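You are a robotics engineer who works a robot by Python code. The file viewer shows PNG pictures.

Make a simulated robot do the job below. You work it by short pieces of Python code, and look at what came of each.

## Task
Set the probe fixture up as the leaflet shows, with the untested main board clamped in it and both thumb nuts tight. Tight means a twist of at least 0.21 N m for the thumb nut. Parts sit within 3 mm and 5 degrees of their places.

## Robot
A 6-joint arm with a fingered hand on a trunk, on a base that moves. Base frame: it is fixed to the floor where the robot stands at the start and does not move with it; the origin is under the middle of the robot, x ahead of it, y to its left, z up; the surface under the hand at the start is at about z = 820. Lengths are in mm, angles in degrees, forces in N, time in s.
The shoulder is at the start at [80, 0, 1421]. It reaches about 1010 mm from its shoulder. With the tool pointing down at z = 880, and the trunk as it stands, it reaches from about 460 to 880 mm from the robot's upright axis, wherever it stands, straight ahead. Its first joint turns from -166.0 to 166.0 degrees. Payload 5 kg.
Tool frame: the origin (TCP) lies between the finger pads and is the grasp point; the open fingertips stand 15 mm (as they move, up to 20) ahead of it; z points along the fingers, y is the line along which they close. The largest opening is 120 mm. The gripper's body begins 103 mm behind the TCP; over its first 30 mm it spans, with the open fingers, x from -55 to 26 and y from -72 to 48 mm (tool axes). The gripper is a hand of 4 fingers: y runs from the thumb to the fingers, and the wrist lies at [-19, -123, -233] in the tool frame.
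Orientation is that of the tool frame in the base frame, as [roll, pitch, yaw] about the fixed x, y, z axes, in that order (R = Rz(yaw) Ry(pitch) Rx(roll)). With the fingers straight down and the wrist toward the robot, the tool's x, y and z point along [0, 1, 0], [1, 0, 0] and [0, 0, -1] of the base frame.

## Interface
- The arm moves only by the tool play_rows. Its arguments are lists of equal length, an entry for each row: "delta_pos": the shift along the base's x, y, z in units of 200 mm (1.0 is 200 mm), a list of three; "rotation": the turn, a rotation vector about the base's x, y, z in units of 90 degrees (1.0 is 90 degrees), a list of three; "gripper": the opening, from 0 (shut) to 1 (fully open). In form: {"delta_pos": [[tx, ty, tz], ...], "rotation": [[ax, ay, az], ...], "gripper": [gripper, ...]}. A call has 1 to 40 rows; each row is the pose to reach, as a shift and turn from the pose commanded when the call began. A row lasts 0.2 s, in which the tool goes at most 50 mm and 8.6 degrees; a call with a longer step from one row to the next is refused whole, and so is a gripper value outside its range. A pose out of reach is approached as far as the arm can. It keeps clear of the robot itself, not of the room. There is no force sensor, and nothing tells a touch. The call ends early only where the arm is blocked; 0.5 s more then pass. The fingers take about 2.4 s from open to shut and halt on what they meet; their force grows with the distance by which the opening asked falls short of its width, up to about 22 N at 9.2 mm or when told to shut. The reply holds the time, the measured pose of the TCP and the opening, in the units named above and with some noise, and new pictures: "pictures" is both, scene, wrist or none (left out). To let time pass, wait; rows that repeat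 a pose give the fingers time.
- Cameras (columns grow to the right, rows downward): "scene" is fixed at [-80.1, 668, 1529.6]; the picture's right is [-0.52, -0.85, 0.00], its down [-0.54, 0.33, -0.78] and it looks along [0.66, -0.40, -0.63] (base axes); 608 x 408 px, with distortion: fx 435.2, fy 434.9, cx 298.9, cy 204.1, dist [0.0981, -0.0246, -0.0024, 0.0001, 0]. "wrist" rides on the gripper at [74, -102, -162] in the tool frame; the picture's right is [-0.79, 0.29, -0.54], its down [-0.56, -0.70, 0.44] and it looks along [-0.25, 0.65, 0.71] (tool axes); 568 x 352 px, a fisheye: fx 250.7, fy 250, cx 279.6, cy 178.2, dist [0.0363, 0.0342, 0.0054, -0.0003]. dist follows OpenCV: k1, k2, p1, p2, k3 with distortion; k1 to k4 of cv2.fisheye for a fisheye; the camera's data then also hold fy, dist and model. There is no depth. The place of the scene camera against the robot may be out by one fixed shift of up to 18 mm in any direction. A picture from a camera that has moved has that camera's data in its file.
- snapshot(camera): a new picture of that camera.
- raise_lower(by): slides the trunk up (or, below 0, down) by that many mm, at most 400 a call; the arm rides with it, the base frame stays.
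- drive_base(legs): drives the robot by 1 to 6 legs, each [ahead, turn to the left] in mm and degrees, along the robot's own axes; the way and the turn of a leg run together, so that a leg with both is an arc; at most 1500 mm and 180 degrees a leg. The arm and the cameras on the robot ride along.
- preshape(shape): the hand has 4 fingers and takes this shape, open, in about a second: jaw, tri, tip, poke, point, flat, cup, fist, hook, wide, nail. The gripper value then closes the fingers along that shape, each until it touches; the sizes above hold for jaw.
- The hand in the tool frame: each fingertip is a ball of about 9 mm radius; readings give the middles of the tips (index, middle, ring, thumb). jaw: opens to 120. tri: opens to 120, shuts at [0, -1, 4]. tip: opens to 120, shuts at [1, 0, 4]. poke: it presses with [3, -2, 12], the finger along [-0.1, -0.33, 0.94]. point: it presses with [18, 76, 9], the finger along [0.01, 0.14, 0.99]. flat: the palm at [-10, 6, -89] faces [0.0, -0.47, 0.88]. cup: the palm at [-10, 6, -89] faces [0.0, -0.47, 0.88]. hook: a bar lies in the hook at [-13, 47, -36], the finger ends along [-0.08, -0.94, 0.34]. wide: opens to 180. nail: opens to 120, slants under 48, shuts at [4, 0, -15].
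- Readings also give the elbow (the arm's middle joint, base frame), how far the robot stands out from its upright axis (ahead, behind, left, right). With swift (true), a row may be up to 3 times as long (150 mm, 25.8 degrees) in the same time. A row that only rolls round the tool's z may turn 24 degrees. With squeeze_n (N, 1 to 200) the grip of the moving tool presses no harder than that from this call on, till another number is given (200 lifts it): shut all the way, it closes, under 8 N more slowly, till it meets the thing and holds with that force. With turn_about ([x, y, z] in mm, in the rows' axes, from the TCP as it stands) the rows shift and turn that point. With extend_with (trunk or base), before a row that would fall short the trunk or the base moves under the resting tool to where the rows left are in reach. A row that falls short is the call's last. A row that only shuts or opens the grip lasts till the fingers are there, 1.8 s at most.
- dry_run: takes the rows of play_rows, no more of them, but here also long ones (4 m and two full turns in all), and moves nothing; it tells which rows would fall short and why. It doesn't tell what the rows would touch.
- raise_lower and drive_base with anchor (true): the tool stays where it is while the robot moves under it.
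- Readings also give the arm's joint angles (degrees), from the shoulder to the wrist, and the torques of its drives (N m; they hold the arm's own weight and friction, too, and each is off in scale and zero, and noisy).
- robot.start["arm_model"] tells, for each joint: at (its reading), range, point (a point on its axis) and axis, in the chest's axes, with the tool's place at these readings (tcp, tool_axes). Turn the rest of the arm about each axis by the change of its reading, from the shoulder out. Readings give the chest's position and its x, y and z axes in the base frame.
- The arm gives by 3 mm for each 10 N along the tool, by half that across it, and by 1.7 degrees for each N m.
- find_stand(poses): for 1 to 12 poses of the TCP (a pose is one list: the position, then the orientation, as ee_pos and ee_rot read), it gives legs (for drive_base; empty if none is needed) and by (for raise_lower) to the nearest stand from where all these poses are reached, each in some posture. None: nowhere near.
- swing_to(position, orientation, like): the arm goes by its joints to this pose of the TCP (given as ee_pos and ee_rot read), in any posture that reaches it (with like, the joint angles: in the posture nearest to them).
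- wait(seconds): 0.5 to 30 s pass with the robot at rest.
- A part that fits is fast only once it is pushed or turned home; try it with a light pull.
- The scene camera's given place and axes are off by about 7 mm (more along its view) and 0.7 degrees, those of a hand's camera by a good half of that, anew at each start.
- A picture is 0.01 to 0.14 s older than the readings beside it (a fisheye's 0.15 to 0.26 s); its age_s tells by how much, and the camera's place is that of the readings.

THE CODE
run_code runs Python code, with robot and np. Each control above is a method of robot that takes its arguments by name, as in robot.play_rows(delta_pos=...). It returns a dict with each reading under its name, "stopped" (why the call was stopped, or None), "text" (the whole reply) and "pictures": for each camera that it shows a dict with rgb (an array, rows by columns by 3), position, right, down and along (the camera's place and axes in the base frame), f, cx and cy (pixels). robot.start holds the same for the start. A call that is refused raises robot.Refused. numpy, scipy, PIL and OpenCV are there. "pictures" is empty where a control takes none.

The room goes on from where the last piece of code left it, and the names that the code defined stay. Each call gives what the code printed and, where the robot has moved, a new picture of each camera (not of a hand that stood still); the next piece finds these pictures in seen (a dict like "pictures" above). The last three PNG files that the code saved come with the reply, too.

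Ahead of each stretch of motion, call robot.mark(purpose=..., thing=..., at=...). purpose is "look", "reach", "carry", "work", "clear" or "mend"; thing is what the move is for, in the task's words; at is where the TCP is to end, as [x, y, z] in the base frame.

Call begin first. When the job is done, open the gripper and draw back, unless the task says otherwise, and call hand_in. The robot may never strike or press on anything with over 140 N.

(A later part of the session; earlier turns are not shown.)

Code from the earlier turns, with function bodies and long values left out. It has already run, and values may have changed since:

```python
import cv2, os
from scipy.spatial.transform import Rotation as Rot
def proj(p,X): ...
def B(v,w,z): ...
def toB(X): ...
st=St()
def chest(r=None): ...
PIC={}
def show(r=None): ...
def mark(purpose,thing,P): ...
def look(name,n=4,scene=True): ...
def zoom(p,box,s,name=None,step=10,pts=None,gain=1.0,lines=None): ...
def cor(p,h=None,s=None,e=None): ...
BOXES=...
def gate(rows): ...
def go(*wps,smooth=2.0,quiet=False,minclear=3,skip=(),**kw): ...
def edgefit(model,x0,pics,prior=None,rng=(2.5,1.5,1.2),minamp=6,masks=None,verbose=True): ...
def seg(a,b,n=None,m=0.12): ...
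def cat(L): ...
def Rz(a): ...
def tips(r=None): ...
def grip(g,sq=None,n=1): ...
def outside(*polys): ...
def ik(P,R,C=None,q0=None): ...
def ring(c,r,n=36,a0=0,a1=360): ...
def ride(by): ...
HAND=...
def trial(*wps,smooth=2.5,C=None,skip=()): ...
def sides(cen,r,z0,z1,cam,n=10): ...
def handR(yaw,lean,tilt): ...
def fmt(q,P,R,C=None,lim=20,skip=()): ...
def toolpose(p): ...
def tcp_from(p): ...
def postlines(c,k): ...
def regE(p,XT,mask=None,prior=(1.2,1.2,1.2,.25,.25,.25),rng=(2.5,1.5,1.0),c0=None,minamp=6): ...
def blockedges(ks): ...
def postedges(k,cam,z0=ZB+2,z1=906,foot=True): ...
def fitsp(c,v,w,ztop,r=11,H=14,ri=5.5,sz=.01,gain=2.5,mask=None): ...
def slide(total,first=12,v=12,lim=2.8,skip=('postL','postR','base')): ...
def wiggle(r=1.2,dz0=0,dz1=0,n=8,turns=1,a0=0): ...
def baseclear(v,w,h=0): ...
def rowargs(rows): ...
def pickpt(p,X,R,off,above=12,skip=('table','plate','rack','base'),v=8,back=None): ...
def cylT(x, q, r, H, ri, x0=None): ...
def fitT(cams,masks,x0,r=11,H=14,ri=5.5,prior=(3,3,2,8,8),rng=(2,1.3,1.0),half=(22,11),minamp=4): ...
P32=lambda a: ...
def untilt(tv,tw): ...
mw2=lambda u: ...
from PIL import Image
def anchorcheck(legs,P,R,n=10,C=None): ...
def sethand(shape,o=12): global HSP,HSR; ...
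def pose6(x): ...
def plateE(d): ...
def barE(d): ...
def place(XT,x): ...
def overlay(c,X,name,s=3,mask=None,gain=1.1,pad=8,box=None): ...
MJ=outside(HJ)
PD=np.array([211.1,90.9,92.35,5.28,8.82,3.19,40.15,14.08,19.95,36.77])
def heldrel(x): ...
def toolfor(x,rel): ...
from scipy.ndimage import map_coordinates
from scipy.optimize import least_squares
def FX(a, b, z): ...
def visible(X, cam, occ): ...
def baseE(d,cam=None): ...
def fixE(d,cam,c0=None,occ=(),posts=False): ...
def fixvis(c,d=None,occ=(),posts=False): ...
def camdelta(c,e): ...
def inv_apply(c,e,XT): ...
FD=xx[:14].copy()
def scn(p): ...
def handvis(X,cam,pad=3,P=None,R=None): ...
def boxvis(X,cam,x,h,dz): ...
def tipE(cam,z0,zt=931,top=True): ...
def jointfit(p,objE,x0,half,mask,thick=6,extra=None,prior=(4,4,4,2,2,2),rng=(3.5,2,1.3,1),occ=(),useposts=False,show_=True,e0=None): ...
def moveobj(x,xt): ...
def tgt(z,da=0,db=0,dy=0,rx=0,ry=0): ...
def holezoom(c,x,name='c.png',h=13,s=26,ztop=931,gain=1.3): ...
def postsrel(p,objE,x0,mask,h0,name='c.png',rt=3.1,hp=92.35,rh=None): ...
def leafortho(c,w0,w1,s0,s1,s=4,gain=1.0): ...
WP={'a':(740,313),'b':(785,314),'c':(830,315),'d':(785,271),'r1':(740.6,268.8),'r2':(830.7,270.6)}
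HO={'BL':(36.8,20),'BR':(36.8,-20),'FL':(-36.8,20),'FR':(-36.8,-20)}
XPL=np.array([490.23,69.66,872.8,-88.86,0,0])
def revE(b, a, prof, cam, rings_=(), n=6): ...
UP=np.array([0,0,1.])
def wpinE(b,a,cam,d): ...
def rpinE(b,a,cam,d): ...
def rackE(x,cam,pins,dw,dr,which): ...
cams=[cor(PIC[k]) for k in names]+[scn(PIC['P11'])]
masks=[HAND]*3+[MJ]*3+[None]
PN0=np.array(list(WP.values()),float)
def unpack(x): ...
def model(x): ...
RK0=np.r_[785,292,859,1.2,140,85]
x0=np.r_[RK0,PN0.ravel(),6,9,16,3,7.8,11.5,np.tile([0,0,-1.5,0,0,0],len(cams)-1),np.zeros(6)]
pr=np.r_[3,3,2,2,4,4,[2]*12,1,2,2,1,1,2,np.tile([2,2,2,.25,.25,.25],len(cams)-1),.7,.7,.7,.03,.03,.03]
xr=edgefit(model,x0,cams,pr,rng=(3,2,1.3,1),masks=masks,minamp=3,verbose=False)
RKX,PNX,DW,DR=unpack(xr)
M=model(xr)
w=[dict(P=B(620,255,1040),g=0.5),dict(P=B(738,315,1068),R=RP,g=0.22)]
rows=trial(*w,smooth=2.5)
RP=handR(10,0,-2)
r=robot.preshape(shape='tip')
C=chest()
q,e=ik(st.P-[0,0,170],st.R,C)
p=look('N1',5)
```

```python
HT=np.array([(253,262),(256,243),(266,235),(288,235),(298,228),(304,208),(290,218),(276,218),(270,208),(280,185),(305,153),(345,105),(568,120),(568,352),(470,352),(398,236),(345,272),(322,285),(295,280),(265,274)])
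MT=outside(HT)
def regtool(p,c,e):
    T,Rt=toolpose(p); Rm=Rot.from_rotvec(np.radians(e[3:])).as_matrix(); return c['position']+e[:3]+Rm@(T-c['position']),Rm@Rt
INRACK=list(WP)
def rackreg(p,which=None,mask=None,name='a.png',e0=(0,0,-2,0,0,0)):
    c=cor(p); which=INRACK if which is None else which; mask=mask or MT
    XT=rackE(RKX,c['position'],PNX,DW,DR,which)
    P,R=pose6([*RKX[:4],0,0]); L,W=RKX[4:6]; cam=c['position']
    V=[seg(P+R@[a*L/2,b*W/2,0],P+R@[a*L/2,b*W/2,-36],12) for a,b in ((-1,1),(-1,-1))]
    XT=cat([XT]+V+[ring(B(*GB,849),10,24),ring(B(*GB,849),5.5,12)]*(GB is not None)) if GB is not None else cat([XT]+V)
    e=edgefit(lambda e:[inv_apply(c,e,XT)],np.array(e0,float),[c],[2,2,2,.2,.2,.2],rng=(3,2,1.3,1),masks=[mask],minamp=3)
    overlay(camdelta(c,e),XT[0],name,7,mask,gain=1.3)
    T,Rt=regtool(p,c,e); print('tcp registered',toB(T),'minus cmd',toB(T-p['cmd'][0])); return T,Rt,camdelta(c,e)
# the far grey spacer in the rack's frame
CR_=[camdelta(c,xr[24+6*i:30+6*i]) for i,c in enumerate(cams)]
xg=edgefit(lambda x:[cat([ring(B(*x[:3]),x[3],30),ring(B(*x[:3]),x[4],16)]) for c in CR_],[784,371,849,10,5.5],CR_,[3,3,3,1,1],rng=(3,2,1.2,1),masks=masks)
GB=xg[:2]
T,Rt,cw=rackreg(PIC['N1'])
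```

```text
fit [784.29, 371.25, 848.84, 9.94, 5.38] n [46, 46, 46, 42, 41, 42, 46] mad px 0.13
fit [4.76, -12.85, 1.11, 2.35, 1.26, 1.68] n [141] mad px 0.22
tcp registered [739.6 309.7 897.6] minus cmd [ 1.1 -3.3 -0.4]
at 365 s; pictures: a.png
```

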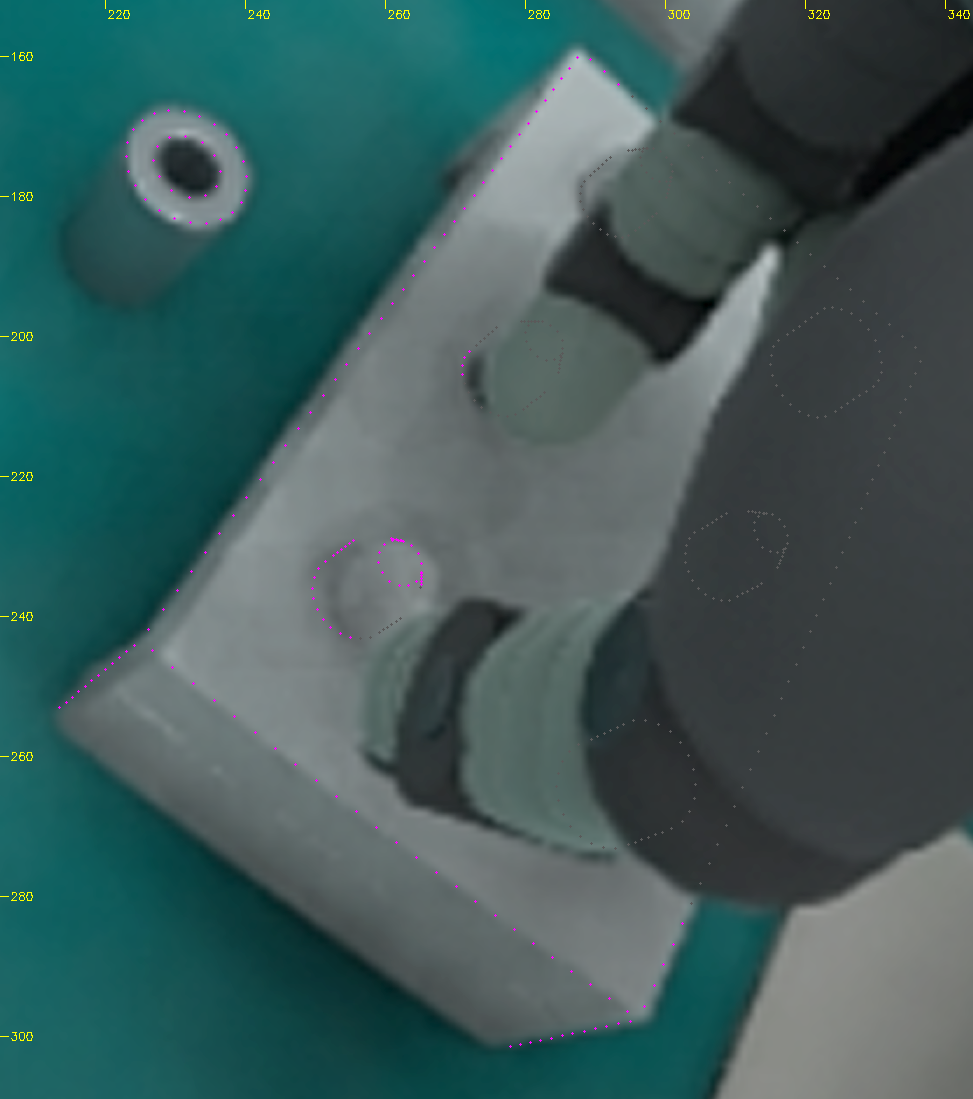

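```python
def edgefit(model,x0,pics,prior=None,rng=(2.5,1.5,1.2),minamp=6,masks=None,verbose=True,xp=None):
    x=np.array(x0,float); x00=x.copy() if xp is None else np.array(xp,float); prior=np.full(len(x),50.) if prior is None else np.array(prior,float); N=len(x)
    from scipy.ndimage import spline_filter
    IM=[[spline_filter(p['rgb'][...,c].astype(float),3) for c in range(3)] for p in pics]
    def rho(z):
        r=np.stack([np.log1p(z),1/(1+z),-1/(1+z)**2]); r[0,-N:]=z[-N:]; r[1,-N:]=1; r[2,-N:]=0; return r
    for R_ in rng:
        data=[]
        for j,(p,(X,T)) in enumerate(zip(pics,model(x))):
            u=proj(p,X); t=proj(p,X+0.2*T)-u; t/=np.linalg.norm(t,axis=1)[:,None]+1e-9; n=np.c_[-t[:,1],t[:,0]]
            s=np.arange(-R_-0.5,R_+0.51,0.125); sh=p['rgb'].shape; prof=0
            for dt in (-0.5,0,0.5):
                G=u[:,None,:]+s[None,:,None]*n[:,None,:]+dt*t[:,None,:]
                prof=prof+np.stack([map_coordinates(IM[j][c],[G[...,1],G[...,0]],order=3,mode='nearest',prefilter=False) for c in range(3)],-1)/3
            d=prof[:,8:]-prof[:,:-8]; g=np.sqrt((d.mean(-1))**2+0.3*((d-d.mean(-1,keepdims=True))**2).mean(-1)); ss=s[4:-4]
            k=g.argmax(1); amp=g.max(1); ok=(amp>minamp)&(k>0)&(k<len(ss)-1)&(u[:,0]>2)&(u[:,1]>2)&(u[:,0]<sh[1]-3)&(u[:,1]<sh[0]-3)
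            if masks is not None and masks[j] is not None: ok&=masks[j](u)
            data.append((u+ss[k][:,None]*n,n,ok,np.minimum(amp/max(15,minamp*4),1)))
        def f(x):
            r=[(((proj(p,X)-e)*n).sum(1)*w)[ok]/0.4 for p,(X,T),(e,n,ok,w) in zip(pics,model(x),data)]
            return np.concatenate(r+[(x-x00)/prior])
        s_=least_squares(f,x,loss=rho,f_scale=1.0); x=s_.x
    if verbose: print('fit',np.round(x,2).tolist(),'n',[int(d[2].sum()) for d in data],'mad px',round(float(np.median(np.abs(s_.fun[:-N]))*0.4),2))
    edgefit.pts=[d[0][d[2]] for d in data]; edgefit.J=s_.jac
    return x
def rackreg(p,which=None,mask=None,name='a.png',e0=(0,0,-2,0,0,0),rng=(3,2,1.3,1)):
    c=cor(p); which=INRACK if which is None else which; mask=mask or MT; cam=c['position']
    X,T=rackE(RKX,cam,PNX,DW,DR,which)
    P,R=pose6([*RKX[:4],0,0]); L,W=RKX[4:6]
    V=[seg(P+R@[a*L/2,b*W/2,0],P+R@[a*L/2,b*W/2,-37],12) for a,b in ((-1,1),(-1,-1))]
    if GB is not None: V+=[ring(B(*GB,848.9),9.95,30),ring(B(*GB,848.9),5.4,16)]
    left=(R.T@(cam-P))[1]-W/2
    XT=cat([(X[40:],T[40:])]+V); XT2=cat([(X,T)]+V)
    pr=[2,2,2,.12,.12,.12]
    e=edgefit(lambda e:[inv_apply(c,e,XT)],np.array(e0,float),[c],pr,rng=rng,masks=[mask],minamp=2.5,verbose=False)
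    e=edgefit(lambda e:[inv_apply(c,e,XT2)],e,[c],pr,rng=(.8,.8),masks=[mask],minamp=2.5,xp=e0)
    overlay(camdelta(c,e),XT2[0],name,7,mask,gain=1.3)
    T,Rt=regtool(p,c,e); print('tcp registered',toB(T),'minus cmd',toB(T-p['cmd'][0])); return T,Rt,camdelta(c,e)
T,Rt,cw=rackreg(PIC['N1'])
```

```text
fit [-0.16, 1.32, -1.65, 0.0, 0.05, -0.04] n [164] mad px 0.13
tcp registered [739.4 313.6 897.7] minus cmd [ 0.9  0.6 -0.3]
at 365 s; pictures: a.png
```

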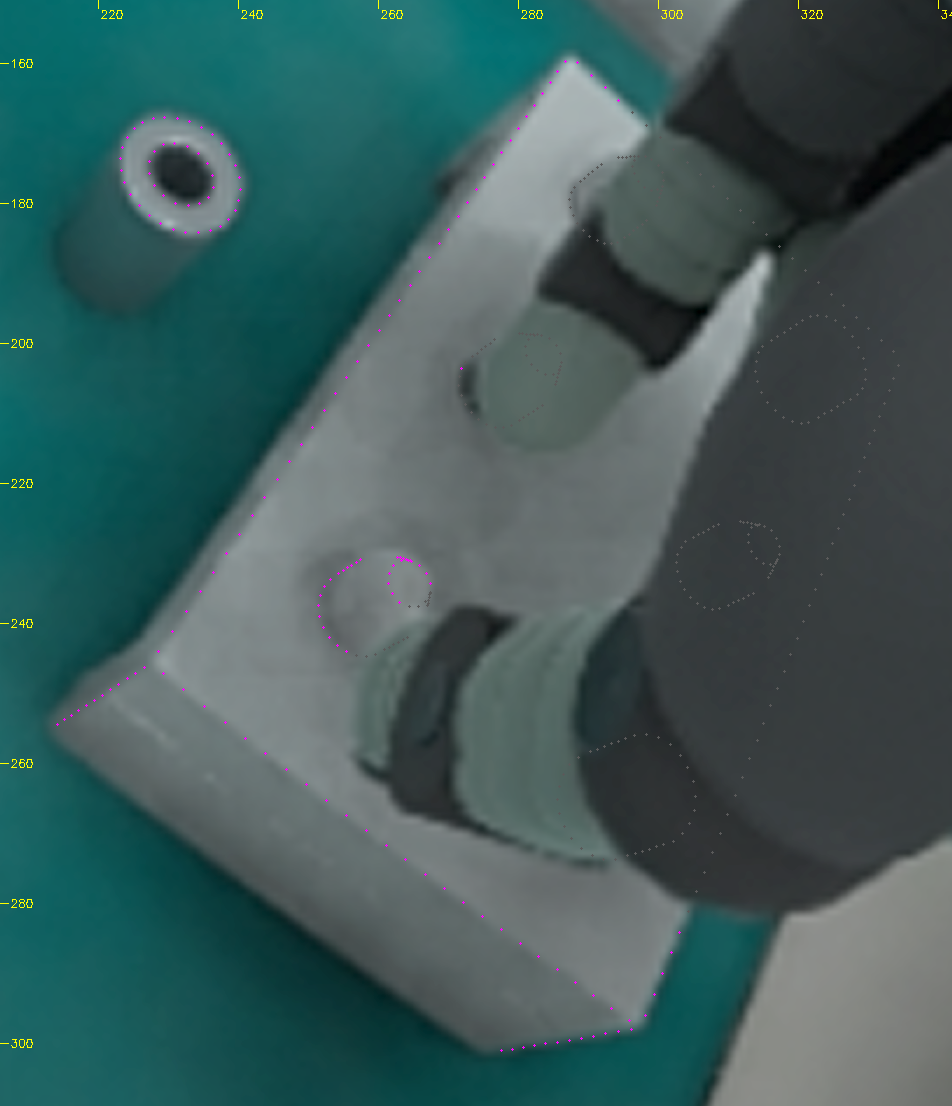

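```python
PINCH=np.array([0.9,-0.5,4.4])
SKR=('table','rack','plate','base')+tuple('pin%d'%i for i in range(6))
def pickpin(p,T,X,g=0.17,sq=7,R=None,skip=SKR):
    R=st.R if R is None else R; G=X-R@PINCH-(T-p['cmd'][0])
    go(dict(P=G+[0,0,9],R=R,g=g,v=13),dict(P=G,v=5),smooth=1.3,skip=skip,quiet=True); show(); print(st.r['joint torques']); tips()
    grip(0.0,sq); tips()
pickpin(PIC['N1'],T,B(*WP['a'],867.9))
p=look('N2',5); T,Rt,cw=rackreg(p)
zoom(scn(p),(145,225,195,275),16,'b.png',gain=1.2,pts=proj(scn(p),B(*WP['a'],872.6)));
```

```text
t 366.5 bench [739.6 312.4 874.9] err [0.2 0.1 2.2] [-0.2 -0.  -0.1] w 17.9 q [39.8, 32.2, 0.0, 73.6, -2.6, -66.9, 3.8] stopped None
[1.18, 21.79, 0.87, 7.26, -0.25, 0.33, -0.14]
tips [ 1.1 20.5  3.9] [  0.2 -17.8   3. ] mid [0.7 1.3 3.5] gap 20.3 width 17.9
t 368.0 bench [738.8 313.2 876.5] err [-0.7  1.   3.8] [-0.2  0.3 -0.1] w 6.9 q [39.8, 32.2, 0.0, 73.7, -2.5, -67.3, 3.7] stopped None
tips [ 2.5 12.4  4.9] [ -0.2 -12.1   4. ] mid [1.1 0.2 4.5] gap 6.7 width 6.9
fit [-0.72, 0.34, -0.23, -0.01, 0.0, -0.12] n [145] mad px 0.18
tcp registered [738.3 313.  874.8] minus cmd [-1.1  0.7  2.1]
at 368 s; pictures: scene, wrist, a.png, b.png
```

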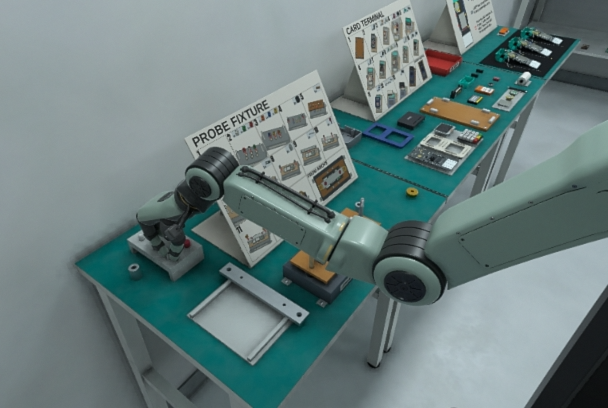

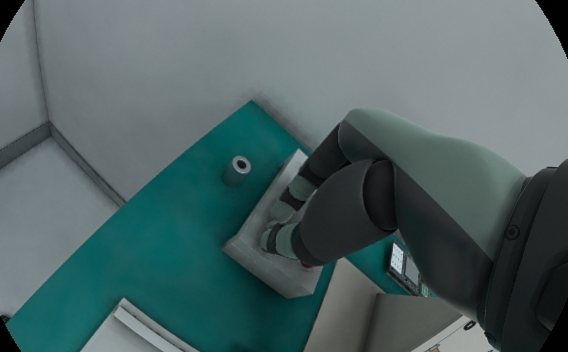

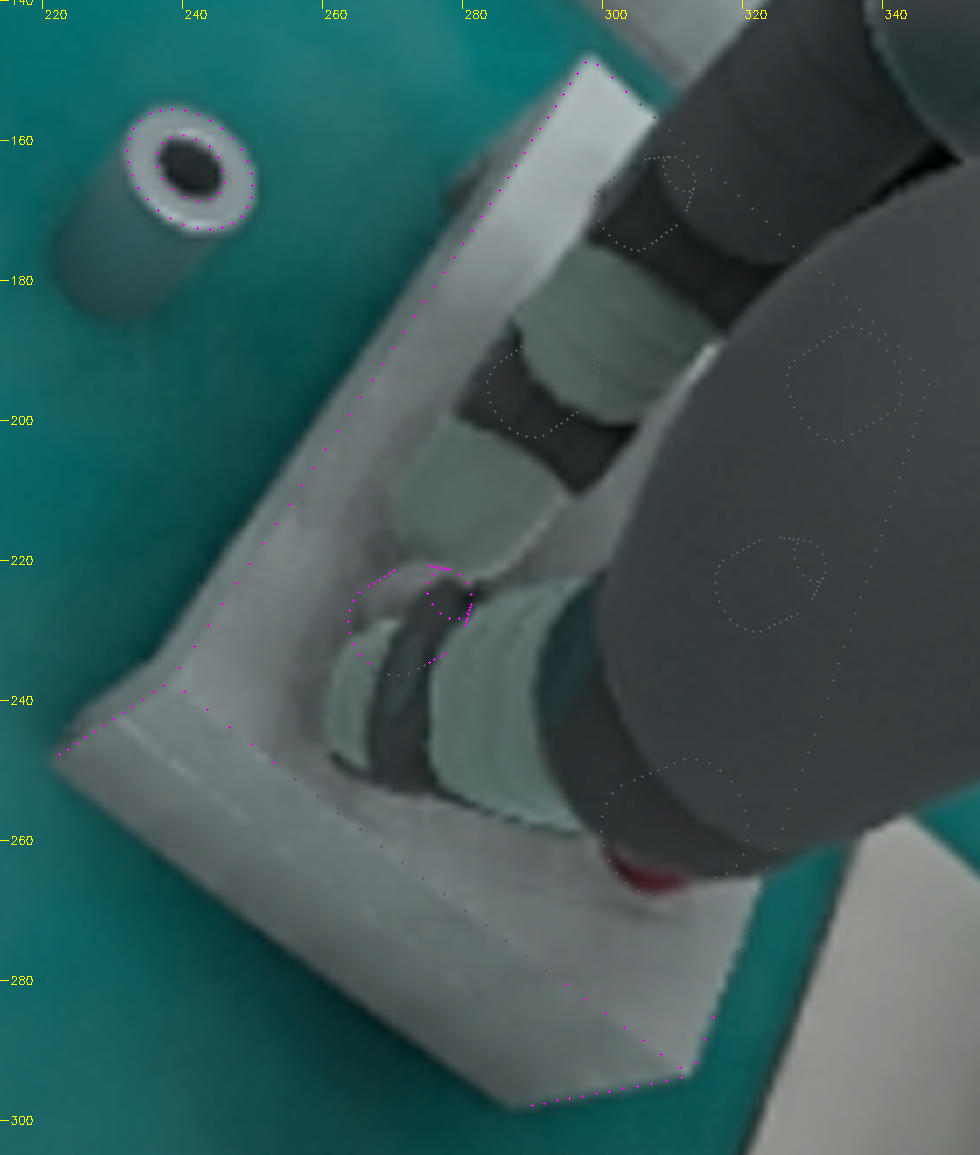

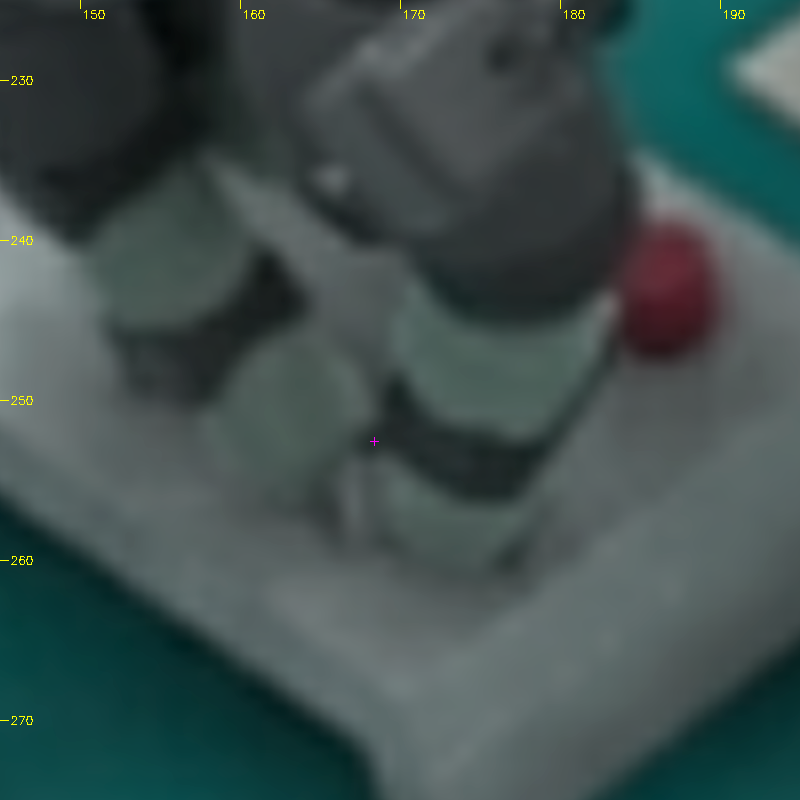

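```python
mark('carry','white locating pin',FX(36.8,-20,889))
go(dict(P=st.P+[0,0,16],v=6),dict(P=st.P+[0,0,40],v=16),smooth=1.3,skip=SKR,quiet=True); show(); tips()
p=look('N3',8); INRACK.remove('a'); T,Rt,cw=rackreg(p)
X=T+Rt@np.array([0.9,-0.3,16]); L=lambda c:[(proj(c,revE(X,UP,[(-7,3),(0,3),(0,6),(8,6),(14,3.1)],c['position'],[(0,6,0,360,24)])[0]),(255,0,255))]
s=scn(p); u=proj(s,X)[0].round(); zoom(s,(u[0]-20,u[1]-20,u[0]+20,u[1]+20),20,'b.png',gain=1.3,pts=proj(s,[X,X-[0,0,7],X+[0,0,14]]))
u=proj(cw,X)[0].round(); zoom(cw,(u[0]-25,u[1]-25,u[0]+25,u[1]+25),16,'c.png',gain=1.3,pts=proj(cw,[X,X-[0,0,7],X+[0,0,14]]));
```

```text
t 369.7 bench [738.2 314.3 913.4] err [-1.3  2.   0.7] [-0.2  0.2 -0. ] w 4.8 q [39.7, 33.3, 0.0, 78.3, -2.5, -72.7, 3.5] stopped None
tips [ 1.9 13.9  5.2] [ -0.2 -12.1   4. ] mid [0.8 0.9 4.6] gap 8.1 width 4.8
fit [-0.4, 0.89, -2.57, -0.06, 0.09, -0.04] n [159] mad px 0.09
tcp registered [739.1 313.1 910.6] minus cmd [-0.4  0.8 -2.1]
at 370 s; pictures: scene, wrist, a.png, b.png, c.png
```

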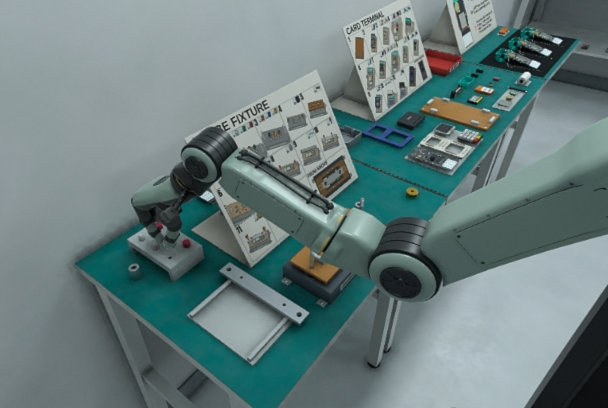

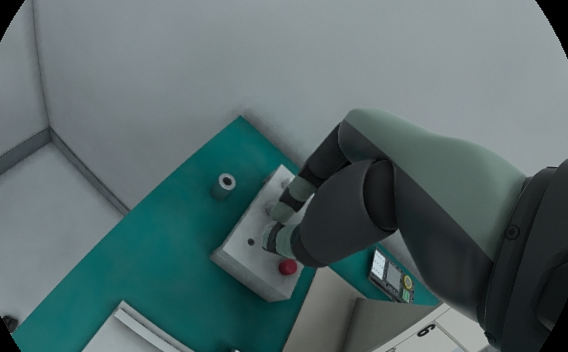

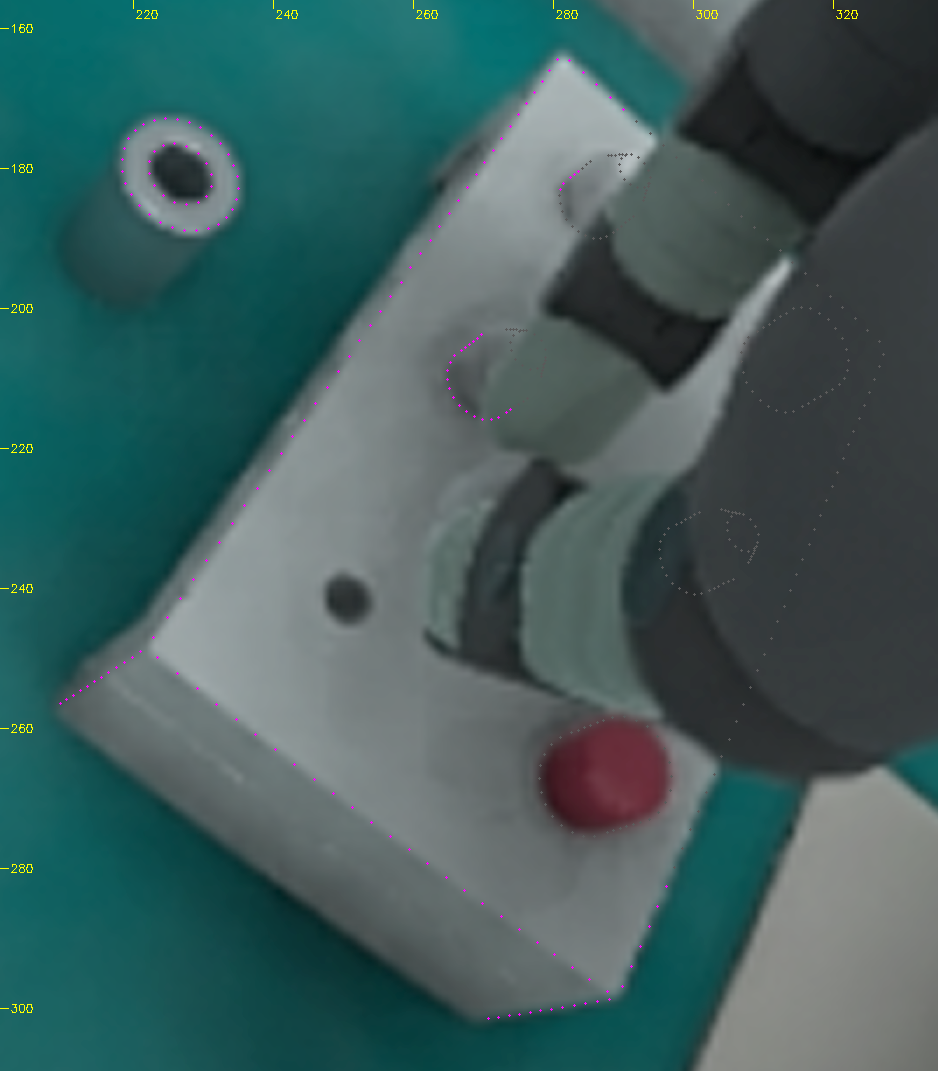

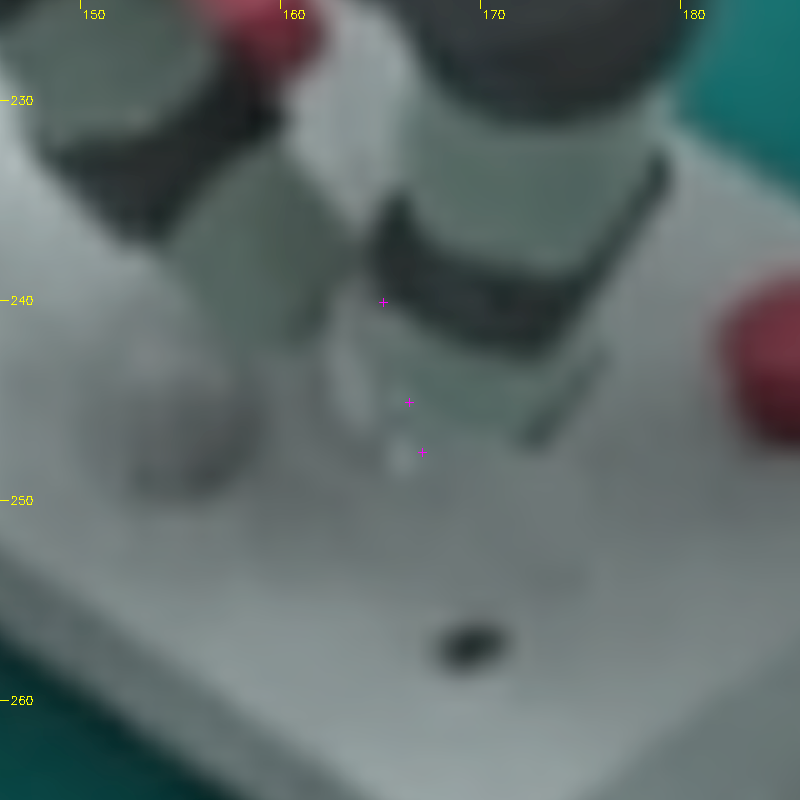

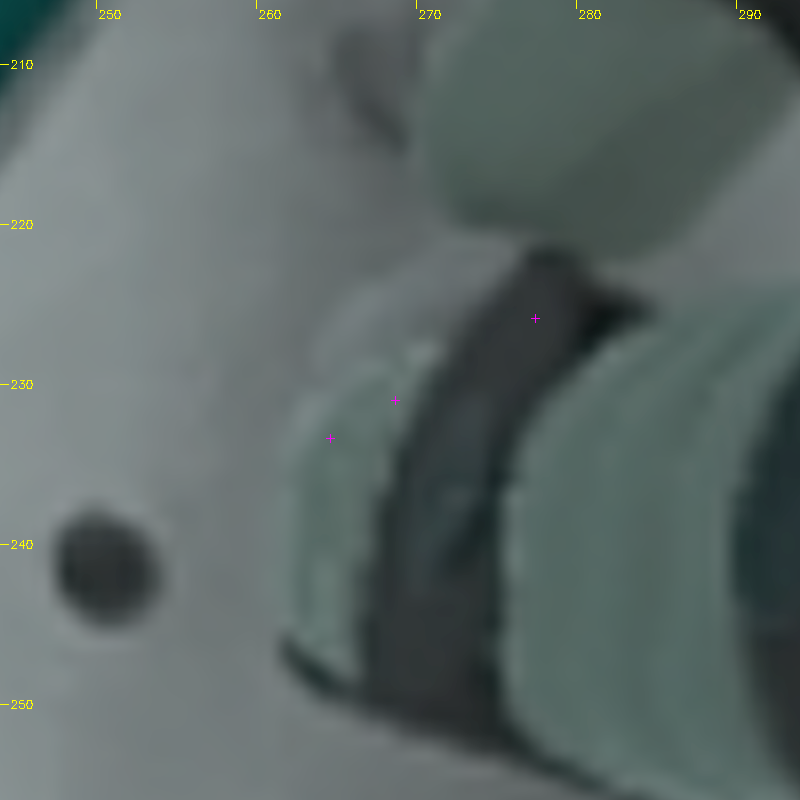

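```python
T2,Rt2,cw2=rackreg(PIC['N2'],which=list(WP),name=None)
PINREL=Rt2.T@(B(*WP['a'],RKX[2])-T2); print('head base in tool',PINREL)
BOXES.pop('pin0',None)
def hole(k,z=None):
    P,R=pose6(XPL); a,b=HO[k]; X=P+R@np.array([-np.sign(b)*PD[8],np.sign(a)*PD[9],0.]); 
    if z is not None: X[2]=z
    return X
print({k:toB(hole(k)).round(1).tolist() for k in HO})
RQ=Rz(20)@RP
sethand('tip',12)
def carrypin(k,rel,RQ,h=15):
    G=hole(k)+[0,0,h+2]-RQ@rel
    w=[dict(P=B(655,300,945),v=36),dict(P=B(565,215,968),R=Rz(-8)@RQ),dict(P=G+B(6,22,55),R=RQ,v=36),dict(P=G+[0,0,12],v=22),dict(P=G,v=10)]
    go(*w,smooth=2.5,skip=('table',),quiet=False)
carrypin('BR',PINREL,RQ)
p=look('N4',8); tips()
def pinviews(p,k,X=None,sh=14,gain=1.3,cw=None):
    s=scn(p); cw=cor(p) if cw is None else cw; Hh=hole(k); ims=[]
    for c,h in ((cw,24),(s,sh)):
        u=proj(c,Hh+[0,0,10])[0].round(); ims.append(zoom(c,(u[0]-h,u[1]-h,u[0]+h,u[1]+h),672//(2*h),gain=gain,pts=None if X is None else proj(c,X)))
    Image.fromarray(np.hstack(ims)).save('c.png')
pinviews(p,'BR')
```

```text
fit [-0.72, 0.34, -0.23, -0.01, 0.0, -0.12] n [145] mad px 0.18
tcp registered [738.3 313.  874.8] minus cmd [-1.1  0.7  2.1]
head base in tool [ 0.5  1.1 16. ]
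{'BL': [526.6, 90.3, 872.8], 'BR': [527.4, 50.4, 872.8], 'FL': [453.1, 88.9, 872.8], 'FR': [453.9, 49.0, 872.8]}
rows 16 ik err 0 joint margin 12.8 max dq 8.1 q end [ 77.1  10.    0.  113.5  30.7 -96.8 -42.6] 
  near: {'nest': (16.6, 19, 15), 'stopR': (26.8, 19, 15)}
t 373.2 bench [525.9  49.3 905.8] err [-0.3  0.1  0.1] [ 0.   0.1 -0.3] w 5.0 q [77.0, 10.0, 0.0, 113.7, 30.5, -96.9, -42.3] stopped None
tips [ 1.9 13.9  5.2] [ -0.2 -12.1   4. ] mid [0.8 0.9 4.6] gap 8.1 width 5.0
at 373 s; pictures: scene, wrist, c.png
```

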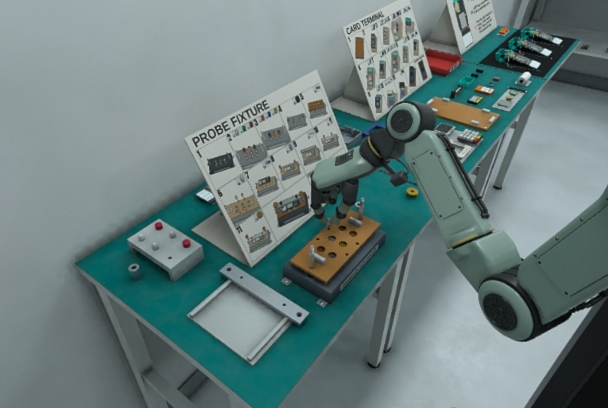

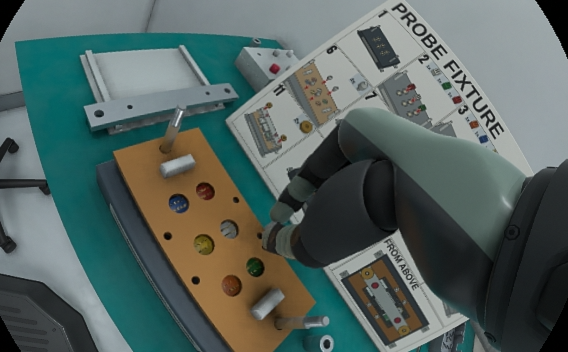

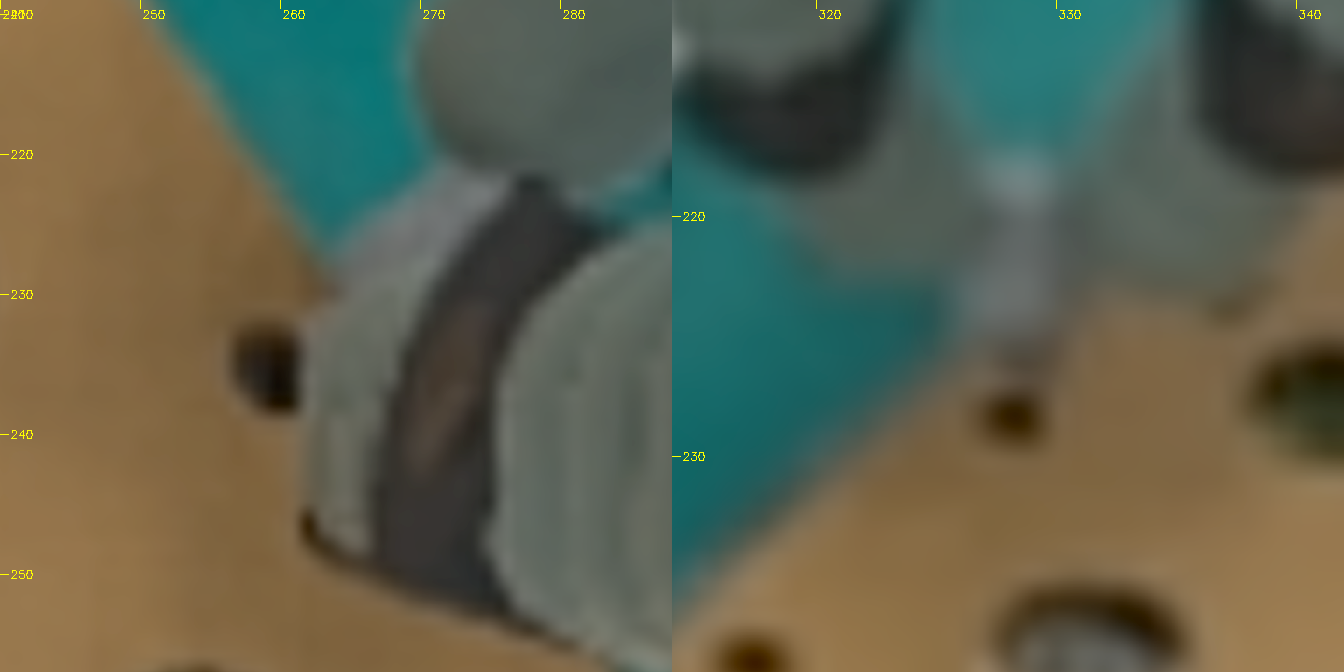

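```python
HT2=np.array([(259,247),(260,232),(266,226),(272,220),(268,212),(271,200),(282,183),(305,153),(345,105),(568,120),(568,352),(470,352),(398,236),(345,262),(320,270),(298,264),(268,255)])
MT2=outside(HT2)
PLACED=[]
STOPS=[((0,s*70,878),np.array([16.5,6.5,5.5])) for s in (1,-1)]
POSTOCC=[((0,s*92.35,900),np.array([6,6,32])) for s in (1,-1)]
def nestE(cam,occ=()):
    X,T=place(plateE(PD),XPL); keep=np.ones(len(X),bool); keep[180:228]=False
    oc=STOPS+POSTOCC+[((HO[k][0],HO[k][1],880),np.array([7.5,7.5,8])) for k in PLACED]+list(occ)
    keep&=visible(X,cam,oc)
    E=[(X[keep],T[keep])]
    for sb in (1,-1):
        cen=FX(0,sb*92.35,0); E+=sides(cen,FD[11],885,908,cam,8)+sides(cen,FD[13],913,926,cam,6)
    return cat(E)
def nestreg(p,mask=None,name=None,e0=(0,0,-2,0,0,0),occ=(),rng=(3.5,2,1.3,1)):
    c=cor(p); mask=mask or MT2; XT=nestE(c['position'],occ)
    e=edgefit(lambda e:[inv_apply(c,e,XT)],np.array(e0,float),[c],[2,2,2,.15,.15,.15],rng=rng,masks=[mask],minamp=4)
    if name: overlay(camdelta(c,e),XT[0],name,4,mask,gain=1.2)
    T,Rt=regtool(p,c,e); print('tcp registered',toB(T),'minus cmd',toB(T-p['cmd'][0])); return T,Rt,camdelta(c,e)
def scnreg(p,occ=()):
    s=scn(p); X,T=nestE(s['position'],occ); ok=handvis(X,s['position'],P=p['cmd'][0],R=p['cmd'][1])
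    e=edgefit(lambda e:[inv_apply(s,e,(X[ok],T[ok]))],np.zeros(6),[s],[.6,.6,.6,.02,.02,.02],rng=(1.3,1),masks=[None],minamp=4)
    return camdelta(s,e)
p=PIC['N4']; T,Rt,cw=nestreg(p,name='a.png'); cs_=scnreg(p)
Xb=T+Rt@PINREL; print('head base minus hole',toB(Xb-hole('BR')))
def wpinfull(b,a,cam,SL=7,rs=3.0):
    return cat([wpinE(b,a,cam,DW),revE(b,a,[(-SL,rs),(-3,rs)],cam,[(-SL,rs,-85,85,8)],n=4)])
def pinshow(cw,cs_,b,a,k,name='c.png',model=wpinfull,gain=1.3,masks=(None,None),hs=(20,11),hr=None):
    ims=[]
    for c,h,m in zip((cw,cs_),hs,masks):
        u=proj(c,b)[0].round(); s=700//(2*h); im=zoom(c,(u[0]-h,u[1]-h,u[0]+h,u[1]+h),s,gain=gain,lines=[(proj(c,ring(k,PD[5] if hr is None else hr,30,0,359.9)[0]),(255,255,0))])
        U=proj(c,model(b,a,c['position'])[0]); ok=m(U) if m else np.ones(len(U),bool)
        for q_,o in zip(U,ok): cv2.circle(im,(int((q_[0]-u[0]+h)*s),int((q_[1]-u[1]+h)*s)),2 if o else 1,(255,0,255) if o else (120,120,120),-1)
        ims.append(np.pad(im,((0,700-im.shape[0]),(0,0),(0,0))))
    Image.fromarray(np.hstack(ims)).save(name)
pinshow(cw,cs_,Xb,UP,hole('BR'))
```

```text
fit [0.18, -0.16, -2.29, 0.06, -0.07, 0.04] n [361] mad px 0.12
tcp registered [527.   48.6 905. ] minus cmd [ 0.9 -0.6 -0.7]
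fit [0.06, 0.02, -0.14, 0.01, 0.0, -0.0] n [380] mad px 0.13
head base minus hole [ 0.9 -0.6 16.3]
at 373 s; pictures: a.png, c.png
```

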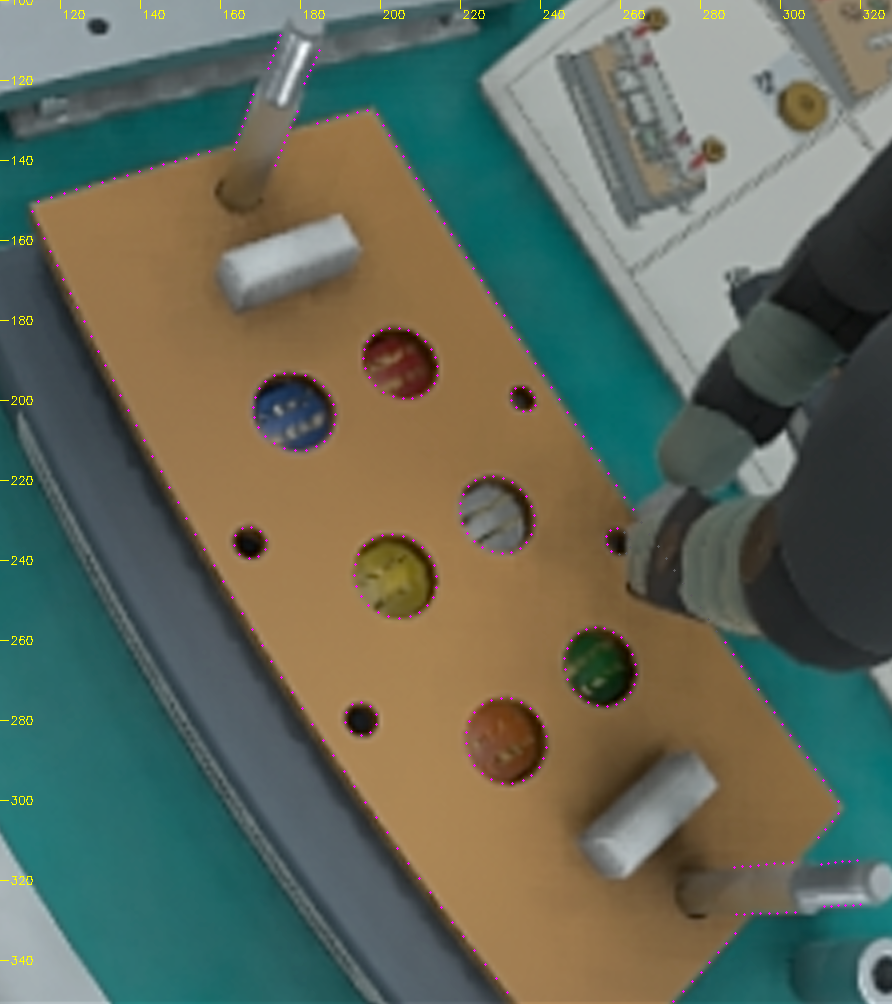

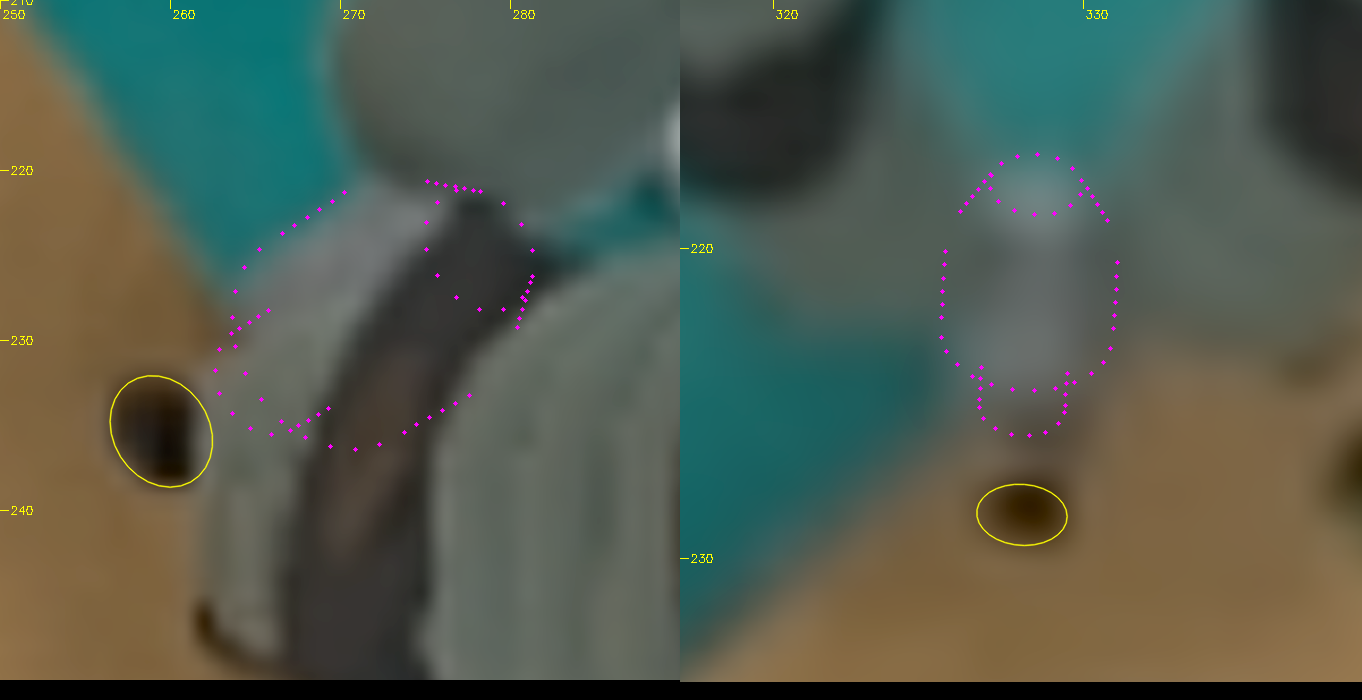

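```python
def snapf(cam,n):
    ps=[robot.snapshot(camera=cam)['pictures'][cam] for i in range(n)]
    p=dict(ps[-1]); p['f32']=np.mean([q['rgb'].astype(float) for q in ps],0); p['rgb']=p['f32'].round().astype(np.uint8); return p
sf=snapf('scene',16); a=sf['f32']
np.set_printoptions(linewidth=200)
print('R-B'); print(np.arange(322,336)); 
for y in range(215,232): print(y,(a[y,322:336,0]-a[y,322:336,2]).round().astype(int))
print('lum')
for y in range(215,232): print(y,(a[y,322:336].mean(-1)).round().astype(int))
print(proj(cs_,[Xb+[0,0,14],Xb,Xb-[0,0,7],hole('BR')]).round(2).tolist())
b=scn(PIC['P11'])['rgb'].astype(float)
print('background R-B')
for y in range(222,232): print(y,(b[y,322:336,0]-b[y,322:336,2]).round().astype(int))
```

```text
R-B
[322 323 324 325 326 327 328 329 330 331 332 333 334 335]
215 [ -3  -7 -15 -30 -48 -63 -70 -72 -69 -60 -44 -27 -14  -7]
216 [ -2  -5 -10 -20 -36 -52 -62 -64 -61 -49 -32 -17  -9  -5]
217 [ -2  -4  -7 -13 -23 -36 -45 -49 -46 -35 -21 -10  -6  -4]
218 [ -2  -4  -6  -8 -13 -20 -26 -30 -28 -22 -12  -7  -5  -4]
219 [ -2  -3  -4  -6  -8 -10 -13 -15 -14 -11  -7  -5  -4  -3]
220 [-3 -3 -4 -4 -5 -6 -7 -8 -7 -5 -4 -3 -3 -2]
221 [-6 -6 -6 -6 -5 -5 -5 -5 -4 -2 -1  0  0  0]
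222 [-17 -16 -15 -13  -9  -6  -5  -3  -1   2   5   6   6   6]
223 [-35 -34 -31 -25 -16  -8  -4  -1   3  11  17  19  18  18]
224 [-51 -48 -43 -32 -18  -6   0   3  11  22  32  36  36  34]
225 [-56 -52 -43 -27  -9   3   8  11  20  34  44  48  49  48]
226 [-54 -45 -30 -10   9  18  19  20  29  42  51  54  54  54]
227 [-44 -28  -8  13  27  31  28  29  37  48  54  56  56  56]
228 [-26  -5  16  33  40  38  34  36  44  52  56  56  56  56]
229 [-1 21 37 46 48 45 42 44 50 55 57 57 57 57]
230 [25 41 50 54 54 52 51 52 55 57 58 58 58 58]
231 [46 54 58 58 58 58 58 59 59 60 60 60 60 59]
lum
215 [22 39 58 67 75 73 72 72 71 73 79 73 66 70]
216 [26 46 58 61 72 72 71 72 69 72 73 67 64 68]
217 [33 58 60 61 68 74 78 78 70 72 71 65 67 69]
218 [51 62 60 61 66 82 95 95 78 69 70 65 66 68]
219 [63 63 61 62 65 75 92 94 76 64 67 70 67 68]
220 [63 63 62 63 63 61 73 78 64 58 66 70 71 68]
221 [62 63 63 62 61 63 73 75 64 59 63 67 70 70]
222 [61 61 62 60 64 70 77 77 66 60 62 64 65 66]
223 [55 54 53 55 69 80 83 80 66 61 68 67 64 64]
224 [51 50 48 51 67 79 80 76 66 65 72 76 74 74]
225 [52 50 48 53 64 66 63 61 60 70 72 77 76 76]
226 [51 51 53 56 63 66 52 50 58 73 72 75 75 76]
227 [52 54 58 65 68 70 56 52 65 72 74 74 75 77]
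228 [55 60 64 69 67 44 18 30 69 72 73 73 75 76]
229 [59 66 68 68 69 50 28 35 68 73 74 75 76 76]
230 [68 71 69 69 72 73 68 67 73 73 74 75 75 76]
231 [71 70 69 70 70 72 73 75 74 74 74 75 75 75]
[[328.49, 217.9], [328.18, 222.75], [328.03, 225.14], [328.01, 228.59]]
background R-B
222 [-76 -75 -74 -73 -68 -59 -41 -15  13  38  58  68  74  76]
223 [-74 -73 -72 -69 -59 -40 -14  16  40  56  66  71  73  75]
224 [-74 -72 -68 -59 -40 -14  16  42  57  65  69  71  72  74]
225 [-71 -67 -57 -40 -13  16  41  58  66  69  70  71  72  73]
226 [-64 -54 -36 -10  18  40  56  64  67  70  70  70  72  73]
227 [-51 -32  -7  20  41  53  58  61  66  68  70  70  71  71]
228 [-29  -3  23  44  54  55  53  56  63  68  69  70  70  70]
229 [ 2 27 47 59 61 57 52 55 62 67 69 69 69 69]
230 [31 50 61 66 65 63 60 61 65 68 69 69 69 69]
231 [54 64 68 68 69 67 66 67 68 69 69 69 68 68]
at 373 s; pictures: none, as the robot has not moved
```

```python
def pinpose(y,T,Rt,rel):
    # y: shift of the pinched point (tool axes), tilt of the axis about tool x and y (deg)
    a0=Rt.T@(Rt@RPA); a=Rot.from_rotvec(np.radians([y[3],y[4],0])).as_matrix()@a0; m=rel+10*a0+y[:3]
    return T+Rt@(m-10*a),Rt@a
RPA=Rt2.T@UP
def fitpin(T,Rt,cw,cs_,rel,pts,wmask,SL0=8):
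    # pts: scene pixels of the top's middle and of the shank's end (None where unknown)
    y=np.r_[np.zeros(5),SL0]; pr=np.array([.7,.8,1.2,6,4,1.5]); y0=y.copy()
    for it in range(2):
        def md(y):
            b,a=pinpose(y,T,Rt,rel); return revE(b,a,[(0,6),(8,6)],cw['position'],[(0,6,-85,85,16)],n=10)
        edgefit(lambda z:[md(y)],[0.],[cw],[1],rng=(1.3,),masks=[wmask],minamp=3,verbose=False); E=edgefit.pts[0]
        def f(y):
            b,a=pinpose(y,T,Rt,rel); X,Tt=md(y); U=proj(cw,X); tt=proj(cw,X+.2*Tt)-U; tt/=np.linalg.norm(tt,axis=1)[:,None]; i=np.linalg.norm(E[:,None]-U[None],axis=2).argmin(1)
            r=[((U[i]-E)[:,0]*-tt[i,1]+(U[i]-E)[:,1]*tt[i,0])/0.5]
            r+=[(proj(cs_,b+13.9*a)[0]-pts[0])/[.15,.25],(proj(cs_,b-y[5]*a)[0]-pts[1])/[.15,.4]]
            return np.concatenate(r+[(y-y0)/pr])
        y=least_squares(f,y).x
    b,a=pinpose(y,T,Rt,rel); print('y',y.round(2).tolist(),'n',len(E),'axis',toB(a*57.3),'res',f(y)[len(E):len(E)+4].round(1)); return b,a,y[5]
WM=lambda u:(u[:,0]<271)&(u[:,1]<228.5)&(u[:,1]<228.5-(u[:,0]-265)*0.9)
b,a,SL=fitpin(T,Rt,cw,cs_,PINREL,[(328.5,218.4),(328.75,226.3)],WM)
print('tip minus hole',toB(b-SL*a-hole('BR')),'base',toB(b-hole('BR')))
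pinshow(cw,cs_,b,a,hole('BR'),model=lambda b,a,c:wpinfull(b,a,c,SL))
```

```text
y [0.1, -0.21, 0.34, 4.15, -0.68, 9.26] n 14 axis [ 3.   2.5 57.2] res [-0.2 -1.2 -0.4 -0.6]
tip minus hole [-0.4 -1.4  6.7] base [ 0.1 -1.  16. ]
at 373 s; pictures: c.png
```

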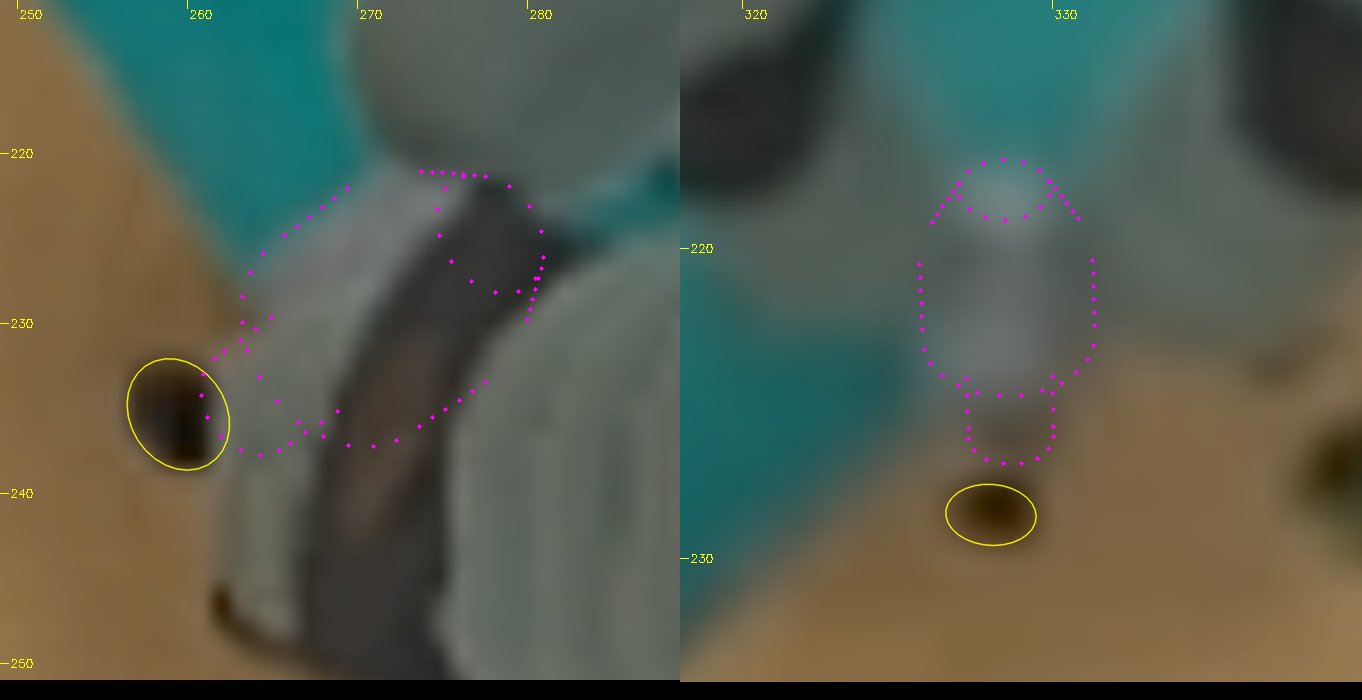

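```python
def alignpin(b,a,SL,Hh,h):
    ax=np.cross(a,UP); D=Rot.from_rotvec(ax/max(np.linalg.norm(ax),1e-9)*np.arccos(np.clip(a[2],-1,1))).as_matrix()
    tip=b-SL*a; return dict(P=Hh+[0,0,h]+D@(st.P-tip),R=D@st.R)
SKH=('table','nest','base','stopL','stopR','plate')
TIPREL=Rt.T@(b-SL*a-T); AXREL=Rt.T@a
w=alignpin(b,a,SL,hole('BR'),2.2)
go(dict(w,v=2.5,w=2),smooth=1.0,skip=SKH,quiet=True); show()
p=look('N5',6); T,Rt,cw=nestreg(p); cs_=scnreg(p); tip=T+Rt@TIPREL; a=Rt@AXREL; print('tip minus hole',toB(tip-hole('BR')))
pinshow(cw,cs_,tip+SL*a,a,hole('BR'),model=lambda b,a,c:wpinfull(b,a,c,SL))
```

```text
t 374.3 bench [525.2  52.4 901.6] err [0.  2.9 0.5] [-0.1  0.1  0.2] w 5.0 q [78.9, 8.2, 0.0, 113.4, 34.5, -93.7, -44.4] stopped None
fit [-0.44, 0.56, -2.45, -0.19, -0.01, 0.13] n [352] mad px 0.13
tcp registered [525.9  49.4 898.8] minus cmd [ 0.7 -0.1 -2.3]
fit [0.05, 0.04, -0.11, 0.01, 0.0, -0.0] n [355] mad px 0.12
tip minus hole [-0.3  0.3  0.6]
at 374 s; pictures: scene, wrist, c.png
```

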